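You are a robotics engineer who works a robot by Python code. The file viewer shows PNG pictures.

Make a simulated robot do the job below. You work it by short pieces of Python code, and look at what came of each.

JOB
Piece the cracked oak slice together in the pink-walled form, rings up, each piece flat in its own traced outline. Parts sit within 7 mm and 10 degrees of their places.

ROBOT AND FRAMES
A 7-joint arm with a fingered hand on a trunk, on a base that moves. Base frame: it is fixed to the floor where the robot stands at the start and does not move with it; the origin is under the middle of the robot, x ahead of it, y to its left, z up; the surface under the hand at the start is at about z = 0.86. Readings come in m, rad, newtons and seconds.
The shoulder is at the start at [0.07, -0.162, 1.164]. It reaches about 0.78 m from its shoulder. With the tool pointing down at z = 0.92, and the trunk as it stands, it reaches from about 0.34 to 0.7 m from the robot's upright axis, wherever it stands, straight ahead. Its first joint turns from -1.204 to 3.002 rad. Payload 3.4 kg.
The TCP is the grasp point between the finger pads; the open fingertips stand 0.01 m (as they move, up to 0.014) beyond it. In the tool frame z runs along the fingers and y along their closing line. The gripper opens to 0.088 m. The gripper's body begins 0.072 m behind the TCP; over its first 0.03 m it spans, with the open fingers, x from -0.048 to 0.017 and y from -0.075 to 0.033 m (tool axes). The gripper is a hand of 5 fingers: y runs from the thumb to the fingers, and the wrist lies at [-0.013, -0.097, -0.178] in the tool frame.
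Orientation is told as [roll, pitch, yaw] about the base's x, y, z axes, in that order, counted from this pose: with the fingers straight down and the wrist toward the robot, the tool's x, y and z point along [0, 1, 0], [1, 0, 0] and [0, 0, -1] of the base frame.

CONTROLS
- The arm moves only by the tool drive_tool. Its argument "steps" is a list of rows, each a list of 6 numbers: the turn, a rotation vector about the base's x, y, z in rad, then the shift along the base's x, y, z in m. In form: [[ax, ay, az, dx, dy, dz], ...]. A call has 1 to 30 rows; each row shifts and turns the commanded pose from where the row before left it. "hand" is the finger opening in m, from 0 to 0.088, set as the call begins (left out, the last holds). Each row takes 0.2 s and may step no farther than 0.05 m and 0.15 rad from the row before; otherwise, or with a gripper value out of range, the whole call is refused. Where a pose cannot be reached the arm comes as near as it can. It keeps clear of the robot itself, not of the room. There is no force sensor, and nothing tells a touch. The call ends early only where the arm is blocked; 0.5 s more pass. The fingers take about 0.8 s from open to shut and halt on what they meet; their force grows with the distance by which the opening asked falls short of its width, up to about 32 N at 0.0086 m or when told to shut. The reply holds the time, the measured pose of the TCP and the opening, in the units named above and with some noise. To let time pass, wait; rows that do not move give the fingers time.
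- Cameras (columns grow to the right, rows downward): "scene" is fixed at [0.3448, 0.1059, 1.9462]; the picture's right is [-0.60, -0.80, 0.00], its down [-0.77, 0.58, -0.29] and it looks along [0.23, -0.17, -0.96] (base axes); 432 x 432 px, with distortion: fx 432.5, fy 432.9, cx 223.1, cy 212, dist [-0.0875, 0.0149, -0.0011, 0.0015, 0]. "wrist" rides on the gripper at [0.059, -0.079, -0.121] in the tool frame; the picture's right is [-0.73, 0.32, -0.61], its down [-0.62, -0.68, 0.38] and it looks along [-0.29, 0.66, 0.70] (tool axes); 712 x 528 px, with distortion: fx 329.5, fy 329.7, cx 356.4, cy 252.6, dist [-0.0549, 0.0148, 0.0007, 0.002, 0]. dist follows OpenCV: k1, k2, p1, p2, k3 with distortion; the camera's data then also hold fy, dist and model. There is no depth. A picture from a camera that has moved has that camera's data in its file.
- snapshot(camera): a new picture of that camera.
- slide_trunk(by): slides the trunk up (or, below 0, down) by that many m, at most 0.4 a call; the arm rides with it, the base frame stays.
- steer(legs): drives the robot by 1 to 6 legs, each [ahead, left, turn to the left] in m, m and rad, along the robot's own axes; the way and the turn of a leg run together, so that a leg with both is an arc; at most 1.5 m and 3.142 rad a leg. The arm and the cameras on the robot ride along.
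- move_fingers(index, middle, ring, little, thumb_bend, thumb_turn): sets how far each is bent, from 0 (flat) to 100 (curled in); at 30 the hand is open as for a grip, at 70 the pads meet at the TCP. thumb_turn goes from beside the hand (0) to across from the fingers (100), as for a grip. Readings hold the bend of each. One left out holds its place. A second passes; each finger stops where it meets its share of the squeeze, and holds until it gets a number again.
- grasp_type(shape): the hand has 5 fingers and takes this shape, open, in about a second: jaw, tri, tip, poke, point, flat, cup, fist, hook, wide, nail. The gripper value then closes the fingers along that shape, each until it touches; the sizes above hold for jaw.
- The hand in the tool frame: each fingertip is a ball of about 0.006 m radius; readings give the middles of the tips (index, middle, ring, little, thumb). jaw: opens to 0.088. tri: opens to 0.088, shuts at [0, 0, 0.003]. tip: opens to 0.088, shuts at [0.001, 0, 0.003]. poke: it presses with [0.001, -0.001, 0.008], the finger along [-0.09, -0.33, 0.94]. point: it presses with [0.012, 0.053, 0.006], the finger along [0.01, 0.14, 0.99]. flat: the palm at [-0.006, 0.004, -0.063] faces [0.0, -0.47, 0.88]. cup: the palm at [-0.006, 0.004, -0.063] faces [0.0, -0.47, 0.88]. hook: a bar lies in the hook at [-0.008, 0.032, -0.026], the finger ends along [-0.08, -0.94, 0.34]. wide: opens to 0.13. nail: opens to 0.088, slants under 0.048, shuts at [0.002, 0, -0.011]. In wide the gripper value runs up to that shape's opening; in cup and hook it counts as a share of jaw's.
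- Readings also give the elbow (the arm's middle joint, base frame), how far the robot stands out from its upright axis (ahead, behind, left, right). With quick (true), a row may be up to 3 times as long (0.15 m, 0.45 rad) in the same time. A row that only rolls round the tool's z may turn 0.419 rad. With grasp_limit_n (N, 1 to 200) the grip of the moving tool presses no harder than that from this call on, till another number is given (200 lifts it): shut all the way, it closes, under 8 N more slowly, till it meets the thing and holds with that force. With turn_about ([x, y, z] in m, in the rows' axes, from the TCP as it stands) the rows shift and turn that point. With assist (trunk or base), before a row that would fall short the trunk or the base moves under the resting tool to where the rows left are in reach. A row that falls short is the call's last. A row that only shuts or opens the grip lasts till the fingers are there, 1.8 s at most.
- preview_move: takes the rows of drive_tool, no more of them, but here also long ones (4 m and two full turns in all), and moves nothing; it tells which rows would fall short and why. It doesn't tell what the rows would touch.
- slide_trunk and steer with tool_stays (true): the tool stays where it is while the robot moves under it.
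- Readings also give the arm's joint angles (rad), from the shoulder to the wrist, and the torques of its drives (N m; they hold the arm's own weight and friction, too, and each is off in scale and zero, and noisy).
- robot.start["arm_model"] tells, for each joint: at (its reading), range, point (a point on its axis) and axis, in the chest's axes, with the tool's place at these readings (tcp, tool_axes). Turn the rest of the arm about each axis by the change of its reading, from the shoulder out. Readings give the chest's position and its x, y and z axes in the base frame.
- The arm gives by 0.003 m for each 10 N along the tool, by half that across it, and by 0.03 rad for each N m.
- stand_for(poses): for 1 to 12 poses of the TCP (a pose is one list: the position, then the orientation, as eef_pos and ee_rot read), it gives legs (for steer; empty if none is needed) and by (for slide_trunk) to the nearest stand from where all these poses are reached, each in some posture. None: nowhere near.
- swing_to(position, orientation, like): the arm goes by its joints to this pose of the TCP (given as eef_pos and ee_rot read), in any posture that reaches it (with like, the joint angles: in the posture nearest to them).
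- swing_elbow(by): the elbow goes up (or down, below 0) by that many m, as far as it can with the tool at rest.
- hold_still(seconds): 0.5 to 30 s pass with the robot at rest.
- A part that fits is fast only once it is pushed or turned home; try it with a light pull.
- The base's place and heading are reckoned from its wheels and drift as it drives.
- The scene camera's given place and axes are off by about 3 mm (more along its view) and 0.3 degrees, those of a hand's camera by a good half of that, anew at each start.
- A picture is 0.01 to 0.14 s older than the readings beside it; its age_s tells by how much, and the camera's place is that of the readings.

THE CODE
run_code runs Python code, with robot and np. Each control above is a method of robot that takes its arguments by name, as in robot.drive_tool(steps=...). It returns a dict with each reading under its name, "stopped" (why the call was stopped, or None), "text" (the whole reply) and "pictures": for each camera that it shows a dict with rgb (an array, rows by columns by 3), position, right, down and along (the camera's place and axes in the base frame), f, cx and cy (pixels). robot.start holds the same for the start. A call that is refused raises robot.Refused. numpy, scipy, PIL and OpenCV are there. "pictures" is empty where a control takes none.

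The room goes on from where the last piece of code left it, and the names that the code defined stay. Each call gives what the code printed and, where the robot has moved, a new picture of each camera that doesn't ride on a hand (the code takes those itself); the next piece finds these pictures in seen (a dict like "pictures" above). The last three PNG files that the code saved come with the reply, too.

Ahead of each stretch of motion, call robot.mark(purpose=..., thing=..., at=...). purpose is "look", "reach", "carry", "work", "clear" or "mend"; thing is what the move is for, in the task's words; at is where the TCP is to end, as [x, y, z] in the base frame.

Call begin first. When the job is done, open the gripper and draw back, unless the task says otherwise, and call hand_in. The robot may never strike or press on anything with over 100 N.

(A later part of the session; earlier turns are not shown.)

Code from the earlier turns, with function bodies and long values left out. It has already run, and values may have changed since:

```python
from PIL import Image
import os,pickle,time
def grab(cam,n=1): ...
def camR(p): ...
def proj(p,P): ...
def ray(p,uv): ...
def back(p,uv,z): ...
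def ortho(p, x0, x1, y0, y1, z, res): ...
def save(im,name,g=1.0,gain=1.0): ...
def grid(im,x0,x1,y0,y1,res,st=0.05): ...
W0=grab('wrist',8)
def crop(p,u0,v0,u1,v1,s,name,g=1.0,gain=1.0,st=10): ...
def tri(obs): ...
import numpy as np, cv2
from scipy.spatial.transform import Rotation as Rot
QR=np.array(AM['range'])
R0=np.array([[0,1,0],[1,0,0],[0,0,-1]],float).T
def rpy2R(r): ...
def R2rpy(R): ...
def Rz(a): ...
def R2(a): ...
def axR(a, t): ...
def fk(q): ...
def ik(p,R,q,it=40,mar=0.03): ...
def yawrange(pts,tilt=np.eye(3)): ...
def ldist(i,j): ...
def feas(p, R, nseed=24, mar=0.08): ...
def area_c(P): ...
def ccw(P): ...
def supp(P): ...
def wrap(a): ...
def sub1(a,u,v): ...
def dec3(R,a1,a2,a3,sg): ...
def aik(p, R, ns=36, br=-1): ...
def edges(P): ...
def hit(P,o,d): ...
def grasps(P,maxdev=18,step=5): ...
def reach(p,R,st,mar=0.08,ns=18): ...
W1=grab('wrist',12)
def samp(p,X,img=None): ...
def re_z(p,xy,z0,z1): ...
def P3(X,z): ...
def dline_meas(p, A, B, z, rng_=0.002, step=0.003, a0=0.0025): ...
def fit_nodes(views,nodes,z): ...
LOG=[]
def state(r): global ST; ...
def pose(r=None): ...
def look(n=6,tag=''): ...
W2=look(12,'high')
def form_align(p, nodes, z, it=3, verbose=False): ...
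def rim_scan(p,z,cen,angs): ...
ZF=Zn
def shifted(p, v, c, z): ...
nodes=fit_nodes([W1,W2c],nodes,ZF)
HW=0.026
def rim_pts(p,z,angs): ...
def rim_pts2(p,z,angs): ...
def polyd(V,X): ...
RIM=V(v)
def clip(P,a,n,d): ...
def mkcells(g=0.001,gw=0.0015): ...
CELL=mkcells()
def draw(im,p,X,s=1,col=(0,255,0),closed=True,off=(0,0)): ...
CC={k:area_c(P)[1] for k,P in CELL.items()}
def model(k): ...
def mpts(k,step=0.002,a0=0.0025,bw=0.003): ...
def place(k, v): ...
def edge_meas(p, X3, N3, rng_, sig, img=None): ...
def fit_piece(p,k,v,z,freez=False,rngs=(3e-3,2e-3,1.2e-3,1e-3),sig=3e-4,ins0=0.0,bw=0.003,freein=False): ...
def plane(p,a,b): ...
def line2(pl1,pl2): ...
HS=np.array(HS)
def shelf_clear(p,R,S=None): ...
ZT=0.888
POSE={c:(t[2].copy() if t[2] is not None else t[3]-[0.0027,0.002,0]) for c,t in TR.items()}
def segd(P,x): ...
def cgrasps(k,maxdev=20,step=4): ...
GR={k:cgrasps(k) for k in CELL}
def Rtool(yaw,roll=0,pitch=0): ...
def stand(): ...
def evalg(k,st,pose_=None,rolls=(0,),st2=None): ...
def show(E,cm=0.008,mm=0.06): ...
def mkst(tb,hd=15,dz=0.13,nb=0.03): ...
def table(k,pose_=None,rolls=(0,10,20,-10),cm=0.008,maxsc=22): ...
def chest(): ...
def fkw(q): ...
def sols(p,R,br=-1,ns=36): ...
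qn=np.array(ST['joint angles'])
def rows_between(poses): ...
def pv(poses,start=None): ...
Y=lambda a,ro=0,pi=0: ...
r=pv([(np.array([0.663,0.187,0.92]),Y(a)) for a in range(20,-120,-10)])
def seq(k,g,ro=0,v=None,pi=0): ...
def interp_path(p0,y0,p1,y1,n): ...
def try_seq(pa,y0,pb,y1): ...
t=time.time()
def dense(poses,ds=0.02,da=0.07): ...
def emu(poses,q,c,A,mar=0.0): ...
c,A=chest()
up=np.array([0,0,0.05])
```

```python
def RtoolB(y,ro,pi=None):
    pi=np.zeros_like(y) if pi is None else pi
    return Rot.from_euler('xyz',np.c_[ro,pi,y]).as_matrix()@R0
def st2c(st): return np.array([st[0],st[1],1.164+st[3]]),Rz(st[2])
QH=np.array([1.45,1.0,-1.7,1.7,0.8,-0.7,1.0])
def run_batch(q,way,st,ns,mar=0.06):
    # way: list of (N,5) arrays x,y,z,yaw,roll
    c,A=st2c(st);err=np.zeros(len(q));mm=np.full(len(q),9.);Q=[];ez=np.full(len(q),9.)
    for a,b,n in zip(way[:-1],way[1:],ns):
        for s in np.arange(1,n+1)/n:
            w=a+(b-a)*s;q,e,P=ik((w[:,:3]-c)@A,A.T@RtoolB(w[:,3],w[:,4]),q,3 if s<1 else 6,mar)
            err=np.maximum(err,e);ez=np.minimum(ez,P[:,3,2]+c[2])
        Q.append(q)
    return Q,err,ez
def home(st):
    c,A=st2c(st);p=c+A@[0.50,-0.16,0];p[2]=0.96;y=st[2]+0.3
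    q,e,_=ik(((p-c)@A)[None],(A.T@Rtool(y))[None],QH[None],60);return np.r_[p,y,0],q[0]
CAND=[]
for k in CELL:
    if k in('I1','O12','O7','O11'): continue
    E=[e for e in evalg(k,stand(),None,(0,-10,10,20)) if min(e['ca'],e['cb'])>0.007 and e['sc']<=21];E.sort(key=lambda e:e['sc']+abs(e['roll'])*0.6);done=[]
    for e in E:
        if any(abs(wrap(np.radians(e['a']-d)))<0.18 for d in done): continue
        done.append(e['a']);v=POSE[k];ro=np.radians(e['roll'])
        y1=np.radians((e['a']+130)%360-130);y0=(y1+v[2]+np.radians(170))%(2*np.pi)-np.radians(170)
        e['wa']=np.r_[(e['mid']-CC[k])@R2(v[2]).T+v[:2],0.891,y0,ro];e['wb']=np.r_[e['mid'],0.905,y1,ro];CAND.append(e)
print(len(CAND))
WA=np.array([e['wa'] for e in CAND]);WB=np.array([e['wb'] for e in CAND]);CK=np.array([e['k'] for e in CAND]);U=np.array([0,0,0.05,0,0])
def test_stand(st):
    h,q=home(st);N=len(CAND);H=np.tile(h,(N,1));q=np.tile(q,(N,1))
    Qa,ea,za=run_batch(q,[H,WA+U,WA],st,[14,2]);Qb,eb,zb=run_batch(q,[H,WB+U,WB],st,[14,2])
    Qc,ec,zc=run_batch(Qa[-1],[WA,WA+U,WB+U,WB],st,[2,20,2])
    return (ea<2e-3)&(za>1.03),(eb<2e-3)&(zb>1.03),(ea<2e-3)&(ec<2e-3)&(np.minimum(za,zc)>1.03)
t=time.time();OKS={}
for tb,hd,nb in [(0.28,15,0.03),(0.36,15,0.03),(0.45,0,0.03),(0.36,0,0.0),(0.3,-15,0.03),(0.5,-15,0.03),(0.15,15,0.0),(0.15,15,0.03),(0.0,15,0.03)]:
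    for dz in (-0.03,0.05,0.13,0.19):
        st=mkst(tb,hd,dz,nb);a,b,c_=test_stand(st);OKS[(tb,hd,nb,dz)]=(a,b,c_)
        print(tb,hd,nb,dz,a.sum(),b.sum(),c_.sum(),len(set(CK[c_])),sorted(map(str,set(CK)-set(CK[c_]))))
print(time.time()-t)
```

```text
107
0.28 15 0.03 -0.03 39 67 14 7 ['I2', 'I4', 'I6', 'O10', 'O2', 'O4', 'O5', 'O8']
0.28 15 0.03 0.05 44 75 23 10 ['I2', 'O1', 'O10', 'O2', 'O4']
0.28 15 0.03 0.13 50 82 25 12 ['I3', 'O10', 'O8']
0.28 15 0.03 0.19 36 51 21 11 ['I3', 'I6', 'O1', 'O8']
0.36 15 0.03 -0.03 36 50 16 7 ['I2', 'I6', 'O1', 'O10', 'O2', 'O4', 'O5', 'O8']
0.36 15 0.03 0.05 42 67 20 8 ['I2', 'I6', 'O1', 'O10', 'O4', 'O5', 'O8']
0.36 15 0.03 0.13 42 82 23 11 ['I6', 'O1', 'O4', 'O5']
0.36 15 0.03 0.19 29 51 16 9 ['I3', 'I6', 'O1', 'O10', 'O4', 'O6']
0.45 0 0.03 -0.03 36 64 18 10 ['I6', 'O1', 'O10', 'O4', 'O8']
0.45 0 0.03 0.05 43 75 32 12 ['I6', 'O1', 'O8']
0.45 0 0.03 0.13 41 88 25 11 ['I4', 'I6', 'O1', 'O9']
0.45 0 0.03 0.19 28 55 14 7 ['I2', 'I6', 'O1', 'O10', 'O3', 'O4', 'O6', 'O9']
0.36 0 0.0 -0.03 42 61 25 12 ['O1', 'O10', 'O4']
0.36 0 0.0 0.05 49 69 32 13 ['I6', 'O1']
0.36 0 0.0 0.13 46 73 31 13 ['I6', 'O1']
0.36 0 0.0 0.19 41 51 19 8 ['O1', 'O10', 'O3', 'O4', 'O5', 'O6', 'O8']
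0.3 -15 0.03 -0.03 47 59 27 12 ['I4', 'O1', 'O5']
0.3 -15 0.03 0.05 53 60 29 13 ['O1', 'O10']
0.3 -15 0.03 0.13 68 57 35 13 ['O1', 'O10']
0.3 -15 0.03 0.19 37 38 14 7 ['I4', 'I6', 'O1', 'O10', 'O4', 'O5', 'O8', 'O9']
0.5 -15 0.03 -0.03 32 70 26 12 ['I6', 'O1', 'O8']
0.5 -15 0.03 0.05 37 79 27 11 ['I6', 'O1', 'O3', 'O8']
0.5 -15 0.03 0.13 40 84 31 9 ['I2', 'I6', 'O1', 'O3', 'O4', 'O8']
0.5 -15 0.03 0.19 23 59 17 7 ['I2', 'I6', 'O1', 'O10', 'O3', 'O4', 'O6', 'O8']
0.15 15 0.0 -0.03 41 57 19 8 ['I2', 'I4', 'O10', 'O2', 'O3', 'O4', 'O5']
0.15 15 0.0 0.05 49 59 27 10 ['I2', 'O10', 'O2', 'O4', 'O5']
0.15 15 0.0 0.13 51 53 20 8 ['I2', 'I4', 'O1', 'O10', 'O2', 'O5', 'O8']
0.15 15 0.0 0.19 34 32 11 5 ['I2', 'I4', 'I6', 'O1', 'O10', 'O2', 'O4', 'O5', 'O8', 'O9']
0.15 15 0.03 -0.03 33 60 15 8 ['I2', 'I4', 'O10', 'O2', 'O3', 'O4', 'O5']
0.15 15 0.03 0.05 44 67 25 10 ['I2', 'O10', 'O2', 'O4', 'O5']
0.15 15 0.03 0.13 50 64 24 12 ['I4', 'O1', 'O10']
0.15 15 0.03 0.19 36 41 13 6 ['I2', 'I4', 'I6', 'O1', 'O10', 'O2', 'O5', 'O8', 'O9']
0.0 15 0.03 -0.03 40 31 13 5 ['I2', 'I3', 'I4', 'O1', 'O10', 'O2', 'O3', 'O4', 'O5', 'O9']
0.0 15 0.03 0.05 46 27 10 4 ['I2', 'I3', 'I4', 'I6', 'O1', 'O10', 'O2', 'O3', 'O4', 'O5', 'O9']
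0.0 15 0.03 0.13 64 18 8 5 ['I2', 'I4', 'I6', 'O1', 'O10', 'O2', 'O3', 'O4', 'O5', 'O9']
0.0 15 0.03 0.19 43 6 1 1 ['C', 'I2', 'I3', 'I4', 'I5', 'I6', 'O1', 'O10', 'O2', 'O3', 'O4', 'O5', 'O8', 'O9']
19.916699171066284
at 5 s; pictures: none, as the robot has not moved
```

```python
a,b,c_=OKS[(0.28,15,0.03,0.13)];c2=OKS[(0.45,0,0.03,0.05)][2];c3=OKS[(0.36,0,0.0,0.05)][2];c4=OKS[(0.3,-15,0.03,0.13)][2]
for i,e in enumerate(CAND):
    if c_[i] or c2[i] or c3[i] or c4[i]: print(e['k'],'pick %4d place %4d roll %3d dev %2d sc %2d clr %3d %3d'%(np.degrees(e['wa'][3]),np.degrees(e['wb'][3]),e['roll'],e['dev'],e['sc'],e['ca']*1e3,e['cb']*1e3),sorted(e['bl']),int(c_[i]),int(c2[i]),int(c3[i]),int(c4[i]))
st=stand();h,qh=home(st);print(h,qh)
for yw in(57,-6):
    w=np.array([[0.4927,-0.0204,1.0,np.radians(yw),0]]);Q,e,z=run_batch(qh[None],[h[None],w,w-[0,0,0.11,0,0],w-[0,0,0.05,0,0],np.array([[0.663,0.187,0.95,np.radians(yw-33),0]])],st,[20,5,3,20]);print(e,z);print(np.array(Q)[:,0])
```

```text
C pick   -6 place  -40 roll   0 dev  4 sc  4 clr 186  93 ['I2', 'I5'] 1 1 1 1
C pick   57 place   24 roll   0 dev  7 sc  9 clr 180  85 ['I1', 'I4'] 1 1 1 1
C pick  173 place  140 roll -10 dev  4 sc  4 clr  84   8 ['I2', 'I5'] 1 0 0 0
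C pick    5 place  -28 roll   0 dev 14 sc 14 clr 181  92 ['I2', 'I5'] 1 1 1 1
C pick  -18 place  -52 roll   0 dev 16 sc 16 clr 187  95 ['I2', 'I5'] 0 1 1 1
C pick  109 place   76 roll   0 dev 13 sc 17 clr 119  79 ['I3', 'I6'] 1 0 1 1
C pick   81 place   48 roll   0 dev 16 sc 18 clr 147  77 ['I1', 'I3', 'I4'] 1 1 1 1
C pick   45 place   12 roll   0 dev 19 sc 20 clr 174  85 ['I1', 'I4'] 1 1 1 1
C pick  161 place  128 roll -10 dev 16 sc 16 clr  86  21 ['I2', 'I5'] 1 0 0 0
I2 pick -128 place   12 roll   0 dev  0 sc  0 clr 188  43 ['I3', 'O2'] 0 1 1 1
I2 pick -116 place   24 roll   0 dev 12 sc 12 clr 202  41 ['I3', 'O2'] 1 1 1 1
I2 pick  -52 place   88 roll   0 dev 13 sc 14 clr 260   8 ['I1', 'O3'] 0 1 1 0
I2 pick -140 place    0 roll   0 dev 12 sc 17 clr 181  46 ['I3', 'O2'] 0 1 0 1
I3 pick   30 place   68 roll   0 dev  5 sc  5 clr 250  83 ['C', 'O5'] 0 0 1 1
I3 pick  -69 place  -32 roll   0 dev  4 sc 13 clr 268  89 ['I2', 'I4', 'O3', 'O4'] 0 1 0 1
I3 pick   42 place   80 roll   0 dev 17 sc 17 clr 250  64 ['C', 'O4', 'O5'] 0 0 1 1
I3 pick   18 place   56 roll   0 dev 17 sc 17 clr 252  81 ['C', 'O5'] 0 1 1 1
I4 pick   36 place  132 roll   0 dev 13 sc 13 clr 261  41 ['I3', 'O7'] 1 1 1 0
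I4 pick  -27 place   68 roll   0 dev 14 sc 14 clr 271 125 ['I5', 'O6'] 1 1 1 1
I4 pick   60 place  156 roll   0 dev 14 sc 14 clr 263  35 ['I3', 'O7'] 1 0 0 0
I5 pick   37 place   28 roll   0 dev  4 sc  4 clr 100 128 ['I6', 'O7'] 0 1 1 1
I5 pick  -22 place  -32 roll   0 dev  5 sc  5 clr 112 136 ['C', 'O8'] 1 1 1 1
I5 pick   97 place   88 roll   0 dev  5 sc  8 clr  55 100 ['I4', 'O9'] 1 0 0 0
I5 pick   49 place   40 roll   0 dev 14 sc 14 clr 100 127 ['I6', 'O7'] 0 0 1 1
I5 pick  -10 place  -20 roll   0 dev 15 sc 16 clr 112 136 ['C', 'O8'] 1 1 1 1
I5 pick  -34 place  -44 roll   0 dev 17 sc 17 clr 112 137 ['C', 'O8'] 0 1 1 1
I6 pick   11 place  -40 roll   0 dev  5 sc  7 clr 163 113 ['I1', 'O9'] 1 0 0 1
I6 pick   23 place  -28 roll   0 dev 17 sc 17 clr 161 111 ['I1', 'O9'] 0 0 0 1
O1 pick  -61 place  -80 roll   0 dev 12 sc 12 clr  38  29 ['O12', 'O2'] 1 0 0 0
O2 pick    1 place   -4 roll   0 dev 15 sc 15 clr 272   9 ['I2', 'W'] 0 1 0 1
O2 pick   13 place    8 roll -10 dev 12 sc 15 clr 273   7 ['I2', 'W'] 0 1 0 1
O2 pick   73 place   68 roll -10 dev 19 sc 19 clr 280  15 ['O1', 'O3'] 1 1 1 0
O3 pick  -92 place  -64 roll  20 dev 14 sc 14 clr  12  46 ['I2', 'W'] 1 1 1 1
O4 pick   17 place  -80 roll   0 dev  2 sc  8 clr  34  66 ['I3', 'W'] 1 1 1 1
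O4 pick    5 place  -92 roll   0 dev 14 sc 16 clr  35  49 ['I3', 'W'] 1 0 0 1
O5 pick    0 place   80 roll   0 dev  6 sc  8 clr 267  71 ['I3', 'W'] 0 1 1 1
O5 pick  -12 place   68 roll   0 dev  9 sc  9 clr 270  93 ['I3', 'W'] 1 1 1 1
O5 pick  -24 place   56 roll   0 dev 17 sc 17 clr 267  91 ['I3', 'W'] 0 1 1 1
O6 pick   20 place   44 roll   0 dev 12 sc 12 clr  19 131 ['I4', 'W'] 1 1 1 1
O8 pick   44 place  -24 roll   0 dev  6 sc  6 clr 134 177 ['I5', 'W'] 0 0 1 1
O8 pick   56 place  -12 roll   0 dev 14 sc 14 clr 136 178 ['I5', 'W'] 0 0 0 1
O8 pick   32 place  -36 roll   0 dev 18 sc 18 clr 135 177 ['I5', 'W'] 0 0 0 1
O9 pick   45 place  136 roll   0 dev  6 sc  6 clr 186  68 ['I6', 'W'] 1 1 1 0
O9 pick   57 place  148 roll   0 dev  5 sc 10 clr 195  69 ['I6', 'W'] 1 1 0 0
O9 pick    9 place  100 roll   0 dev 10 sc 14 clr 192 105 ['I5', 'W'] 0 1 1 1
O9 pick   33 place  124 roll   0 dev 18 sc 20 clr 185  75 ['I6', 'W'] 0 1 1 0
O10 pick  -79 place  100 roll   0 dev 11 sc 11 clr 115  68 ['I6', 'W'] 0 1 1 0
[0.6453 0.2266 0.96   0.554  0.    ] [ 1.3078  0.9469 -1.7928  1.9064  0.6735 -0.7996  1.0618]
[0.0001] [1.2401]
[[ 1.4708  1.9043 -1.9544  2.0861  1.8831 -0.6305 -0.8694]
 [ 1.5951  1.6378 -2.5056  1.849   2.3944 -0.2408 -1.4548]
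 [ 1.4662  1.8059 -2.1402  1.9958  1.9508 -0.4522 -1.0002]
 [ 1.3174  0.9982 -1.8361  1.8544  0.6425 -0.7715  1.1523]]
[0.0018] [1.2374]
[[ 1.163   1.8647 -1.8404  2.4533  0.3545 -0.8687  1.4884]
 [ 1.1091  1.5585 -2.1784  2.1881 -0.1446 -0.846   1.9896]
 [ 1.1856  1.7433 -2.0487  2.3533  0.1078 -0.8512  1.693 ]
 [ 1.5985  0.6017 -2.2277  1.7679  0.9053 -1.3537  2.3673]]
at 5 s; pictures: none, as the robot has not moved
```

```python
def simswing(qt,n=16):
    qn=np.array(ST['joint angles']);s=np.linspace(0,1,n+1)[:,None];x,Rr,P=fkw(qn+(qt-qn)*s)
    for j in range(n+1):
        line=x[0]+(x[-1]-x[0])*np.clip((x[j]-x[0])@(x[-1]-x[0])/np.sum((x[-1]-x[0])**2),0,1)
        low=(x[j]+HS[:,:3]@Rr[j].T)[:,2]-HS[:,3]
        print(x[j],round(np.linalg.norm(x[j]-line),3),round(shelf_clear(x[j],Rr[j]),3),low.min().round(3),P[j,3])
c,A=chest()
p=np.array([0.4927,-0.0204,0.99]);R=Y(57)
qt,e,_=ik(((p-c)@A)[None],(A.T@R)[None],np.array([[1.47,1.85,-1.95,2.09,1.88,-0.63,-0.87]]));qt=qt[0];print(qt,e)
simswing(qt)
```

```text
[ 1.4584  1.8918 -1.9811  2.0773  1.8827 -0.5927 -0.8839] [0.]
[0.6663 0.2248 1.2481] 0.0 0.165 1.235 [ 0.4792 -0.0495  1.3703]
[0.6318 0.24   1.224 ] 0.039 0.182 1.207 [ 0.4717 -0.0647  1.3589]
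[0.5997 0.2552 1.2169] 0.073 0.2 1.197 [ 0.4628 -0.0793  1.3481]
[0.5762 0.2683 1.2247] 0.099 0.216 1.2 [ 0.4525 -0.0932  1.3378]
[0.566  0.2763 1.243 ] 0.112 0.204 1.202 [ 0.4409 -0.1065  1.3282]
[0.5711 0.2763 1.2652] 0.11 0.193 1.212 [ 0.4281 -0.119   1.3194]
[0.5905 0.266  1.2845] 0.094 0.184 1.219 [ 0.4142 -0.1308  1.3115]
[0.6202 0.2444 1.2945] 0.068 0.155 1.224 [ 0.3992 -0.1416  1.3045]
[0.654  0.2117 1.2904] 0.046 0.13 1.217 [ 0.3832 -0.1516  1.2985]
[0.6846 0.1702 1.2703] 0.061 0.116 1.2 [ 0.3664 -0.1606  1.2936]
[0.7048 0.1234 1.2348] 0.095 0.115 1.17 [ 0.3488 -0.1685  1.2898]
[0.7091 0.0763 1.1874] 0.122 0.08 1.131 [ 0.3306 -0.1754  1.2871]
[0.6945 0.0339 1.134 ] 0.133 0.065 1.101 [ 0.3119 -0.1812  1.2855]
[0.6611 0.0008 1.0813] 0.125 0.074 1.061 [ 0.2929 -0.1858  1.2852]
[ 0.6123 -0.0198  1.0362] 0.098 0.106 1.019 [ 0.2735 -0.1892  1.286 ]
[ 0.5538 -0.0265  1.0045] 0.054 0.135 0.99 [ 0.254  -0.1915  1.288 ]
[ 0.4927 -0.0204  0.99  ] 0.0 0.179 0.977 [ 0.2345 -0.1924  1.2911]
at 5 s; pictures: none, as the robot has not moved
```

```python
robot.mark(purpose='reach',thing='centre piece of the oak slice',at=[0.4927,-0.0204,0.891])
r=state(robot.grasp_type(shape='tip'));print(r['text'])
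r=state(robot.swing_to(position=[0.4927,-0.0204,0.99],orientation=[0,0,float(np.radians(57))],like=[float(x) for x in qt]));print(r['text'])
CMD=(np.array([0.4927,-0.0204,0.99]),Y(57))
W=look(8,'preC')
save(cv2.resize(W['rgb'],None,fx=2,fy=2,interpolation=cv2.INTER_CUBIC),'w.png',g=0.8)
```

```text
time: 5.5
eef_pos: [0.6686, 0.2231, 1.2471]
ee_rot: [0.004, 0.002, 0.256]
finger_gap: 0.0854
shape: tip
bend: [31.0, 90.0, 92.0, 92.0, 33.0, 97.0]
fingertips: [[0.0, 0.0477, 0.0017], [-0.0087, -0.0031, -0.0356], [-0.0212, -0.0057, -0.0419], [-0.031, -0.0084, -0.0468], [0.0004, -0.0502, 0.0008]]
joint angles: [1.937, 0.902, -1.583, 1.909, -1.812, 1.412, -2.114]
joint torques: [10.2, -2.67, 5.44, -1.53, -0.33, -0.24, 0.05]
elbow: [0.4793, -0.0494, 1.3707]
trunk travel left (down, up): [-0.78, 0.16]
robot x, y, heading: [0.1211, 0.2558, 0.254]
stands out: [0.577, 0.261, 0.261, 0.452]
chest position: [0.1218, 0.2547, 1.2942]
chest axes: [[0.9674, 0.2532, -0.0007], [-0.2532, 0.9674, 0.0018], [0.0011, -0.0016, 1.0]]
time: 10.0
eef_pos: [0.4921, -0.0222, 0.9901]
ee_rot: [-0.001, 0.002, 0.993]
finger_gap: 0.0854
shape: tip
bend: [31.0, 93.0, 95.0, 96.0, 30.0, 97.0]
fingertips: [[0.0, 0.0477, 0.0017], [-0.008, -0.0025, -0.0398], [-0.0213, -0.0068, -0.0458], [-0.0316, -0.0072, -0.0517], [0.0004, -0.0502, 0.0008]]
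joint angles: [1.368, 1.883, -1.908, 2.091, 1.888, -0.565, -0.873]
joint torques: [1.82, 1.55, 4.35, 0.03, 0.21, 0.35, 0.03]
elbow: [0.2373, -0.1895, 1.2985]
trunk travel left (down, up): [-0.78, 0.16]
robot x, y, heading: [0.1211, 0.2558, 0.254]
stands out: [0.339, 0.261, 0.261, 0.528]
chest position: [0.1198, 0.2525, 1.2919]
chest axes: [[0.9674, 0.2532, 0.0004], [-0.2532, 0.9674, 0.0024], [0.0002, -0.0024, 1.0]]
at 10 s; pictures: scene, w.png
```

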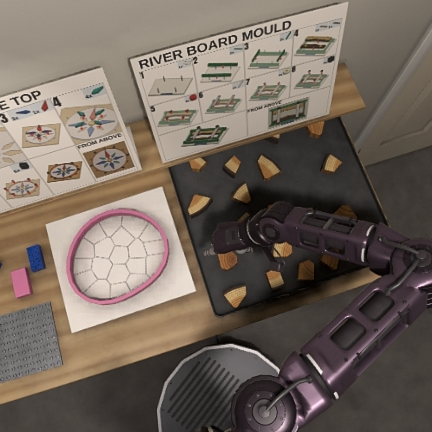

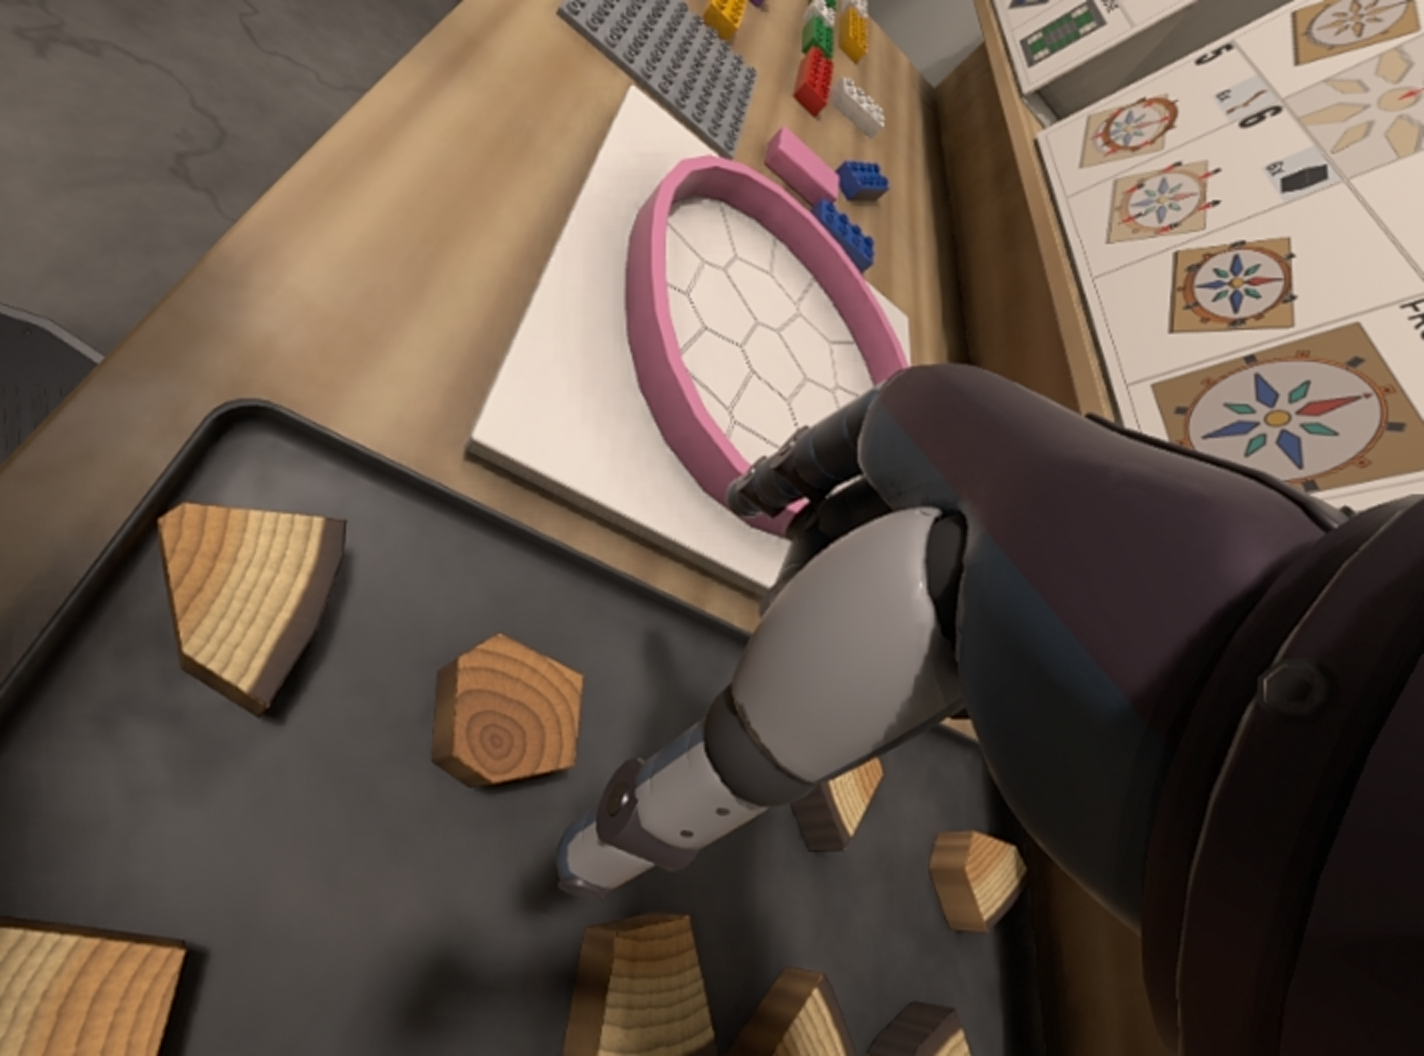

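```python
def overlay(p,items,name,box=None,s=4,g=0.75,T=None):
    if box is None:
        uv=np.concatenate([proj(p,X) for X,_ in items]);u0,v0=np.maximum(uv.min(0)-25,0).astype(int);u1,v1=np.minimum(uv.max(0)+25,[712,528]).astype(int);box=(u0,v0,u1,v1)
    s=min(s,1300/max(box[2]-box[0],box[3]-box[1]))
    im=crop(p,*box,s,None,g=g,st=50)
    for X,col in items: draw(im,p,X,s,col,off=box[:2])
    if name: Image.fromarray(im).save(name)
    return im
items=[]
for k in ('C','O2','O6','O5','O7'):
    u,fr,e,_=fit_piece(W,k,POSE[k],ZT,rngs=(5e-3,3e-3,2e-3,1e-3),bw=0.0055);print(k,u,fr,e,POSE[k])
    u,fr,e,_=fit_piece(W,k,u,ZT,freez=True,bw=0.0055);print('   ',u,fr,e)
    if k in('C','O2'): items+=[(P3(place(k,u),u[3]),(0,255,0)),(P3(place(k,u),u[3]-0.022),(0,255,255))]
overlay(W,items,'a.png',s=6)
print(form_align(W,nodes,ZF))
it=[(P3(P,ZF),(0,255,0)) for P in CELL.values()]+[(P3(RIM,ZF+HW),(0,0,255))]
overlay(W,it,'b.png',s=6)
```

```text
C [ 0.4926 -0.0237  0.5897  0.888   0.      0.    ] 0.9836065573770492 0.13488752159861706 [ 0.4927 -0.0204  0.5909]
    [ 0.4926 -0.0237  0.5896  0.888   0.      0.    ] 0.9836065573770492 0.13479030107512985
O2 [ 0.4109  0.014   0.0813  0.888  -0.      0.0016] 0.9193548387096774 0.14904954043211374 [0.4106 0.0153 0.0873]
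    [0.411  0.0138 0.0822 0.8884 0.     0.0017] 0.9193548387096774 0.1464224855276561
O6 [ 0.6504 -0.0518 -0.4076  0.888   0.      0.0002] 0.373134328358209 0.12106591492812668 [ 0.6515 -0.0474 -0.4076]
    [ 0.6516 -0.0518 -0.4075  0.8871  0.      0.0001] 0.373134328358209 0.11808600195155906
O5 [ 0.3816 -0.0877 -1.4009  0.888  -0.      0.    ] 0.3709677419354839 0.035182403168680605 [ 0.3826 -0.0857 -1.3977]
    [ 0.3804 -0.0839 -1.4014  0.9252 -0.      0.    ] 0.22580645161290322 0.021343900456430295
O7 [ 0.7545 -0.1188  1.9014  0.888  -0.     -0.0014] 0.7758620689655172 0.23890685243500795 [ 0.7554 -0.1144  1.8954]
    [ 0.7452 -0.1178  1.8999  0.8943  0.     -0.0001] 0.9137931034482759 0.22068361901632966
(array([ 0.0027,  0.0008, -0.0005,  0.0022]), 225, np.float64(0.10677400273328541))
at 10 s; pictures: a.png, b.png
```

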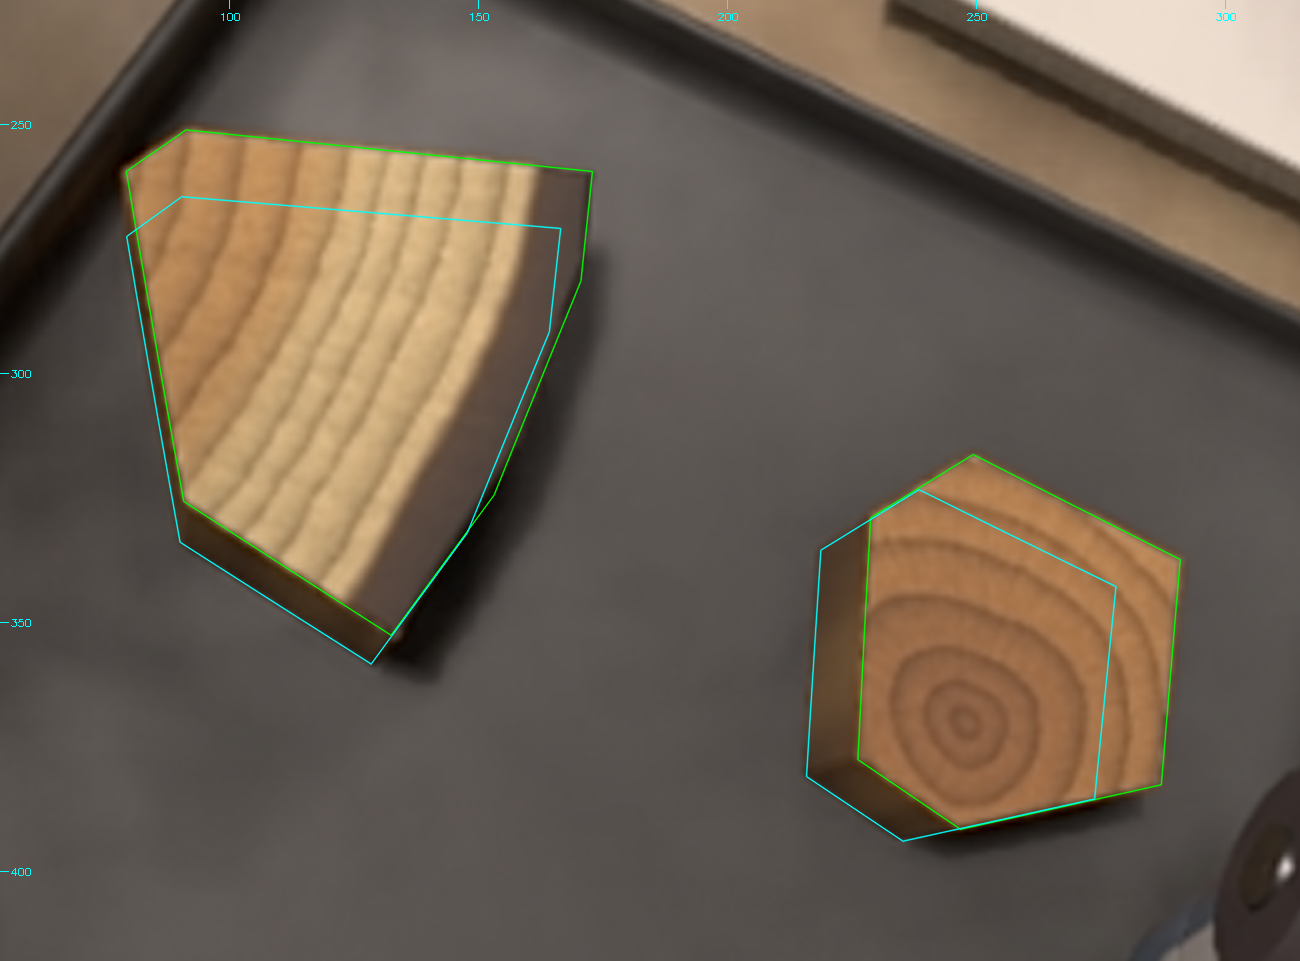

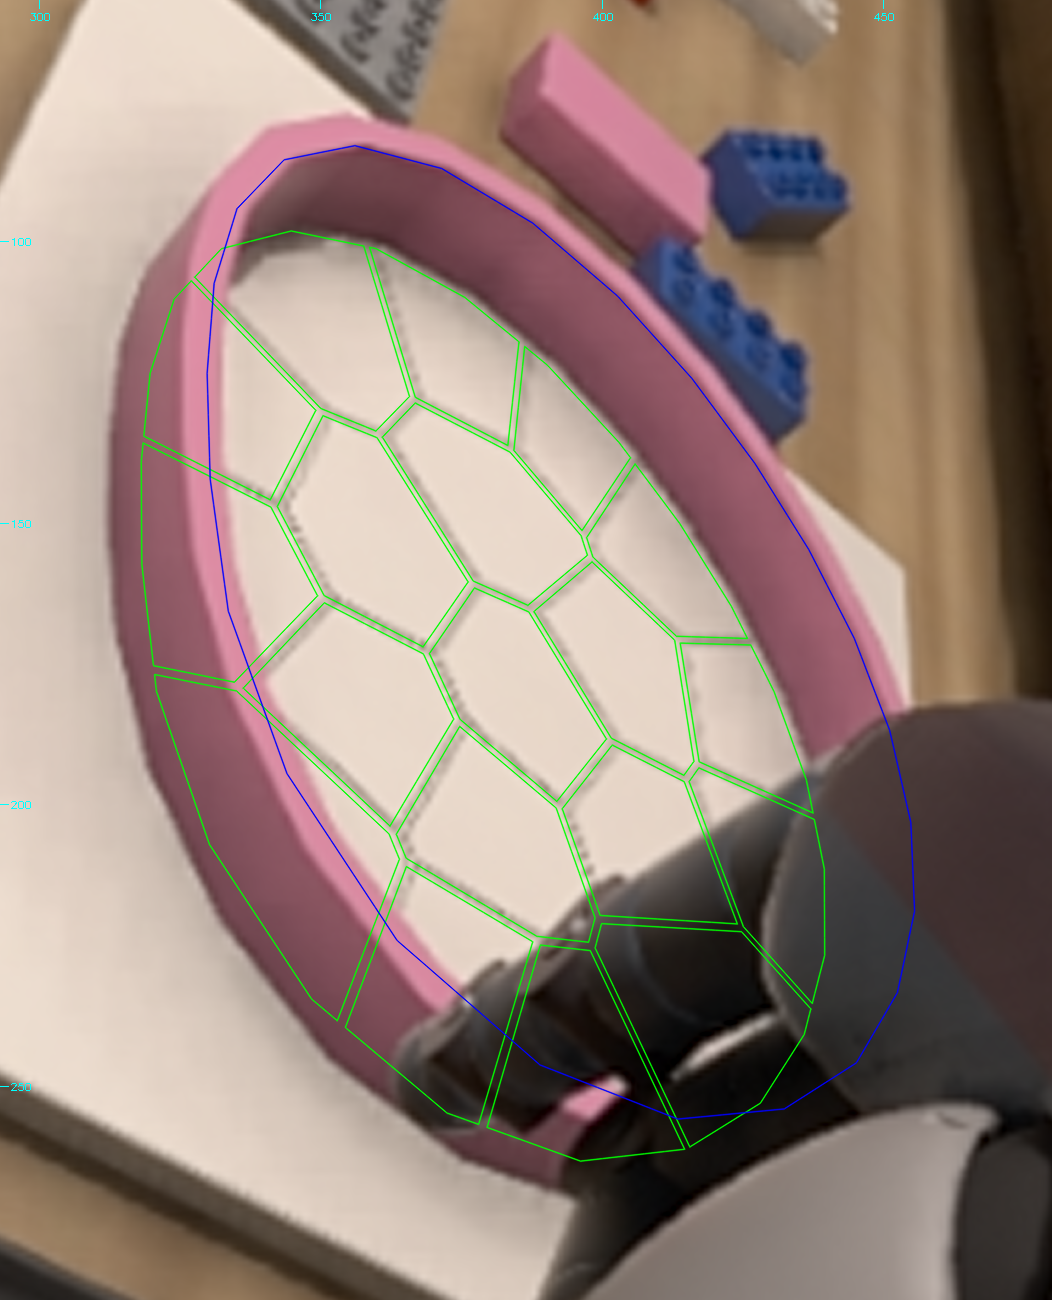

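```python
def he(p):
    x,R=pose(p['r']);return R.T@(p['position']-x),camR(p)@R
for p in [W0,W1]+LOG: print(he(p)[0],he(p)[1].ravel())
HE_t=np.mean([he(p)[0] for p in [W0,W1]+LOG],0);HE_R=camR(dict(zip(('right','down','along'),np.mean([he(p)[1] for p in [W0,W1]+LOG],0))))
def toolcam(p):
    q=dict(p);q['position']=HE_t.copy();q['right'],q['down'],q['along']=HE_R;return q
def ballc(q,c,r=0.006):
    d=c-q['position'];d/=np.linalg.norm(d);a=np.cross(d,[1,0,0.]);a/=np.linalg.norm(a);b=np.cross(d,a);t=np.linspace(0,2*np.pi,24,endpoint=False)
    return c+r*(np.cos(t)[:,None]*a+np.sin(t)[:,None]*b)
q=toolcam(W2);ft=np.array(W2['r']['fingertips'])
a=overlay(q,[(ballc(q,c),(0,255,0)) for c in ft[:3]],None,box=(345,200,445,290),s=7,g=0.55)
b=overlay(q,[(ballc(q,ft[4]),(0,255,0))],None,box=(260,370,360,460),s=7,g=0.55)
q=toolcam(W);ft=np.array(W['r']['fingertips'])
c=overlay(q,[(ballc(q,c),(0,255,0)) for c in ft[:1]],None,box=(345,200,445,290),s=7,g=0.55)
d=overlay(q,[(ballc(q,ft[4]),(0,255,0))],None,box=(260,370,360,460),s=7,g=0.55)
Image.fromarray(np.vstack([np.hstack([a,b]),np.hstack([c,d])])).save('a.png')
```

```text
[ 0.0612 -0.0786 -0.1213] [-0.7248  0.321  -0.6096 -0.6241 -0.6806  0.3836 -0.2918  0.6585  0.6937]
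[ 0.0595 -0.0783 -0.121 ] [-0.7239  0.3237 -0.6093 -0.6248 -0.6822  0.3799 -0.2927  0.6557  0.696 ]
[ 0.0591 -0.0787 -0.1217] [-0.7256  0.3214 -0.6084 -0.6227 -0.683   0.3818 -0.2928  0.6559  0.6958]
[ 0.0588 -0.0787 -0.1209] [-0.7246  0.3245 -0.6079 -0.6253 -0.6804  0.3821 -0.2896  0.6571  0.696 ]
at 10 s; pictures: a.png
```

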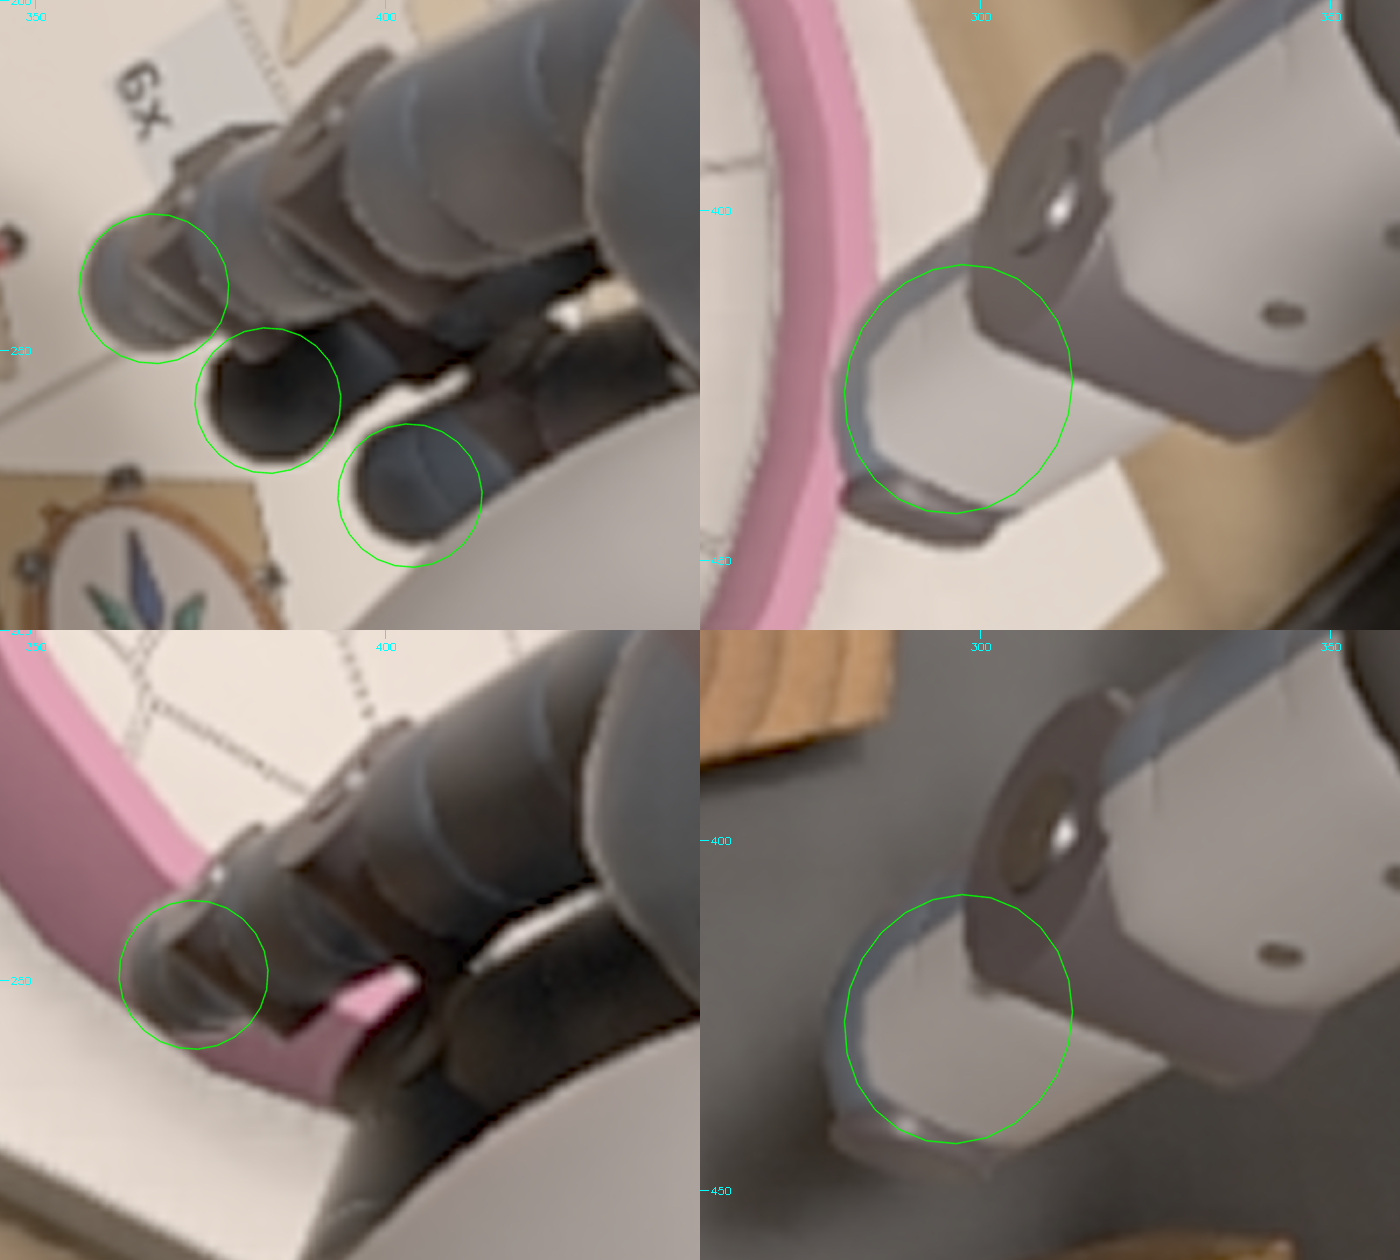

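```python
def tcp_from_cam(p):
    R=camR(p).T@HE_R;return p['position']-R@HE_t,R
def tcp_est(p):
    a,Ra=tcp_from_cam(p);b,Rb=pose(p['r']);return (a+b)/2,Rot.from_matrix([Ra,Rb]).mean().as_matrix()
def path_rows(ways,vmax=0.04,wmax=0.13,v_end=0.008,v0=0.015,blend=0.02,acc=0.012):
    # ways: list of (pos,(yaw,roll,pitch) in rad), first = present command. smooth, eased rows
    Wp=np.array([np.r_[p,np.array(a)*vmax/wmax] for p,a in ways]);pts=[Wp[0]]
    for i in range(1,len(Wp)-1):
        a,b,c=Wp[i-1],Wp[i],Wp[i+1];la,lc=np.linalg.norm(b-a),np.linalg.norm(c-b)
        if la<1e-6 or lc<1e-6: pts.append(b);continue
        r=min(blend,la/2,lc/2);A_=b+(a-b)*r/la;C_=b+(c-b)*r/lc
        pts+=[(1-s)**2*A_+2*s*(1-s)*b+s*s*C_ for s in np.linspace(0,1,7)]
    pts=np.array(pts+[Wp[-1]]);d=np.diff(pts,axis=0)
    L=np.r_[0,np.cumsum(np.maximum(np.linalg.norm(d[:,:3],axis=1),np.linalg.norm(d[:,3:],axis=1)))]
    for n in range(1,200):
        i=np.arange(n);st=np.minimum(np.minimum(v0+acc*i,v_end+acc*(n-1-i)),vmax)
        if st.sum()>=L[-1]: break
    s=np.cumsum(st)/st.sum()*L[-1];Z=np.c_[[np.interp(s,L,pts[:,j]) for j in range(6)]].T
    return [(z[:3],z[3:]*wmax/vmax) for z in Z]
def Rw(a): return Rtool(a[0],a[1],a[2])
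CW=(CMD[0].copy(),np.array([np.radians(57),0,0]))
def check(seq_,q=None,verbose=True,start=None):
    c,A=chest();start=start or CW;P=[(p,Rw(a)) for p,a in [start]+seq_]
    Qs,E,I=emu(P,ST['joint angles'] if q is None else q,c,A,0.03);pp,RR,_=dense(P)
    cl=shelf_clear(pp,RR);m=np.minimum(Qs-QR[:,0],QR[:,1]-Qs).min(0)
    if verbose: print('emu err %.4f shelf %.3f minmargin'%(E.max(),cl.min()),m.round(2),'q_end',Qs[-1].round(2),'maxdq %.2f'%(np.abs(np.diff(Qs,axis=0)).max() if len(Qs)>1 else 0))
    return E.max(),cl.min(),Qs
def go(ways,hand=None,lim=None,minclr=0.003,extra=0,**kw):
    global CW
    seq_=path_rows([CW]+ways,**kw)
    e,cl,_=check(seq_,verbose=False);assert cl>minclr,('shelf',cl)
    rows=rows_between([(p,Rw(a)) for p,a in [CW]+seq_])+[[0.0]*6]*extra
    assert len(rows)<=30,len(rows)
    f=robot.preview_move(steps=rows).get('would fall short');assert not f,f
    a={}
    if hand is not None: a['hand']=float(hand)
    if lim is not None: a['grasp_limit_n']=lim
    r=state(robot.drive_tool(steps=rows,**a));CW=(seq_[-1][0].copy(),seq_[-1][1].copy())
    x,R=pose();print('rows',len(rows),'stopped',r['stopped'],'t',r['time'],'pos',x,'dev mm',((x-CW[0])*1e3).round(1),'rot dev',Rot.from_matrix(R@Rw(CW[1]).T).as_rotvec().round(3),'gap',r['finger_gap'],'q',np.array(r['joint angles']).round(2))
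    assert r['stopped'] is None,r['text']
    return r
def grip(hand,lim=None):
    a={} if lim is None else {'grasp_limit_n':lim}
    r=state(robot.drive_tool(steps=[[0.0]*6],hand=float(hand),**a));ft=np.array(r['fingertips'])
    print('grip t',r['time'],r['stopped'],'gap',r['finger_gap'],'index',ft[0],'thumb',ft[4],'bend',r['bend'],'pos',r['eef_pos']);return r
print(tcp_from_cam(W)[0],pose()[0],CW[0])
u,fr,e,_=fit_piece(W,'C',POSE['C'],ZT,rngs=(5e-3,3e-3,2e-3,1e-3));POSE['C']=u[:3]
for g in GR['C']:
    if 16<=g['a']<=32: print(g['a'],g['dev'],g['s'],g['m'],g['w'])
g=[g for g in GR['C'] if g['a']==24][0]
tgt=np.r_[(g['mid']-CC['C'])@R2(u[2]).T+u[:2],0.892];yw=np.radians(24)+u[2]
off=tcp_from_cam(W)[0]-CW[0];print(off)
r=go([(tgt-off+[0,0,0.04],(yw,0,0)),(tgt-off,(yw,0,0))],hand=g['w']+0.014)
print(r['fingertips'],r['bend'])
W=look(6,'atC');print(tcp_from_cam(W)[0],tgt)
u,fr,e,_=fit_piece(W,'C',POSE['C'],ZT,freez=True);print(u,fr,e)
overlay(W,[(P3(place('C',u),u[3]),(0,255,0)),(P3(place('C',u),u[3]-0.022),(0,255,255))],'a.png',box=(220,190,480,450),s=5,g=0.6)
```

```text
[ 0.4925 -0.0226  0.9897] [ 0.4921 -0.0222  0.9901] [ 0.4927 -0.0204  0.99  ]
16 15.575446470795354 -6.938893903907228e-18 0.008015656217113455 0.045731347025438754
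20 11.57544647079536 0.0009999999999999922 0.007667889823880732 0.045187570580921446
24 7.575446470795349 0.0029999999999999905 0.00798738331050178 0.04464777911243027
28 6.954016018605478 0.004999999999999989 0.008048102306306652 0.04428597574761055
32 10.954016018605568 0.005999999999999988 0.007672489857219066 0.044277627361794025
[-0.0002 -0.0022 -0.0003]
rows 5 stopped None t 12.2 pos [ 0.4897 -0.0216  0.8924] dev mm [ 0.8 -0.6  0.1] rot dev [ 0.003 -0.002 -0.004] gap 0.056 q [ 1.4   1.65 -2.31  1.88  2.37 -0.24 -1.44]
[[0.0007, 0.0352, 0.0025], [-0.0069, -0.0031, -0.0403], [-0.0213, -0.0068, -0.0458], [-0.0316, -0.0072, -0.0517], [0.0001, -0.0357, 0.0027]] [44.0, 93.0, 95.0, 96.0, 45.0, 99.0]
[ 0.4898 -0.0213  0.8929] [ 0.4887 -0.0232  0.892 ]
[ 0.4931 -0.0227  0.5942  0.8884  0.      0.    ] 0.5245901639344263 0.1258849713421151
at 12 s; pictures: scene, a.png
```

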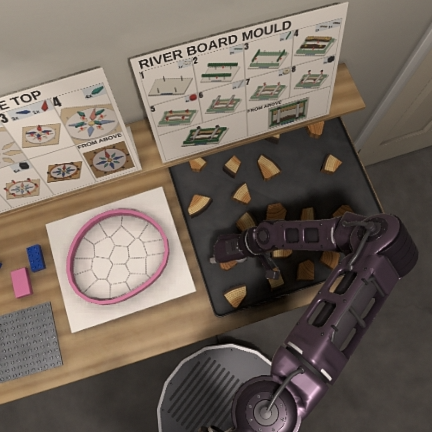

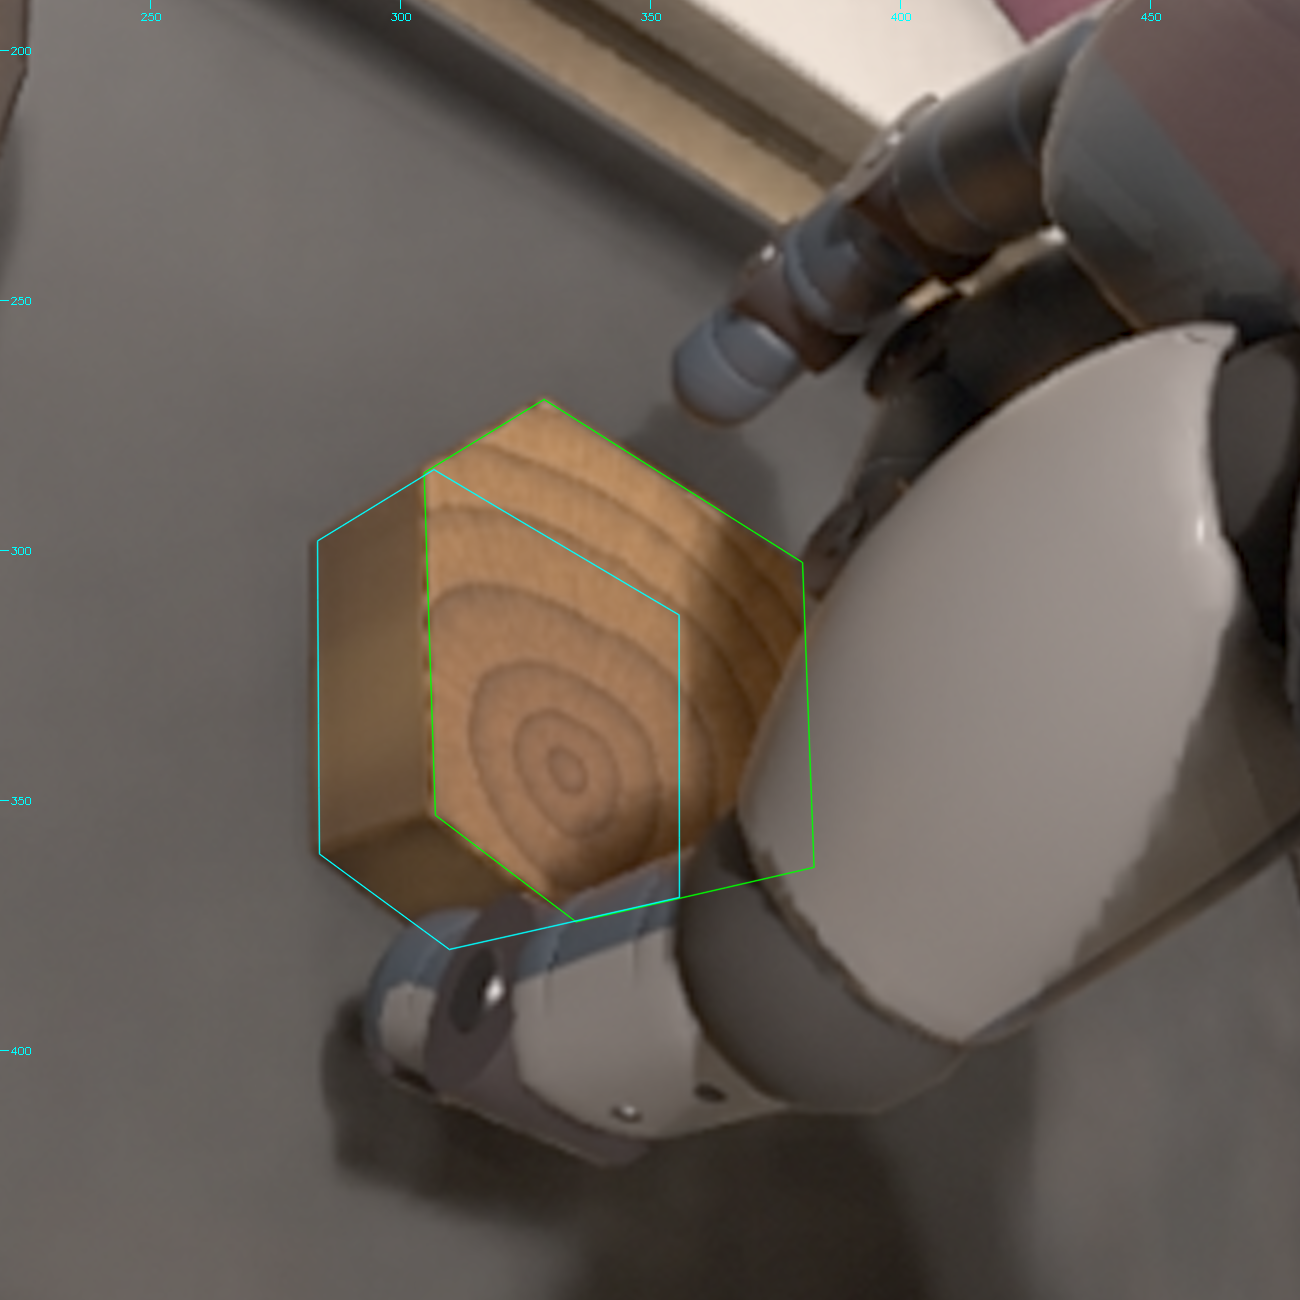

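```python
WatC=W
x=tcp_est(W)[0];tg=np.r_[(g['mid']-CC['C'])@R2(u[2]).T+u[:2],0.8865]
go([(CW[0]+tg-x,CW[1])])
grip(0.0,10)
W=look(4,'closedC');WcC=W
u2,fr,e,_=fit_piece(W,'C',u,ZT,freez=True);print(u2,fr,e,tcp_est(W)[0])
a=overlay(W,[(P3(place('C',u2),u2[3]),(0,255,0)),(P3(place('C',u2),u2[3]-0.022),(0,255,255))],'a.png',box=(250,220,450,420),s=6,g=0.6)
```

```text
rows 1 stopped None t 12.8 pos [ 0.4891 -0.0226  0.8868] dev mm [ 0.8 -0.8  0.6] rot dev [ 0.003 -0.002 -0.004] gap 0.056 q [ 1.43  1.63 -2.37  1.86  2.47 -0.22 -1.53]
grip t 13.9 None gap 0.0394 index [0.0008 0.0237 0.0031] thumb [ 0.0002 -0.0283  0.0028] bend [53.0, 95.0, 97.0, 97.0, 51.0, 100.0] pos [0.4889, -0.0224, 0.887]
[ 0.4938 -0.0224  0.5826  0.8871  0.      0.    ] 0.45901639344262296 0.162163161158752 [ 0.4889 -0.0222  0.8871]
at 14 s; pictures: scene, a.png
```

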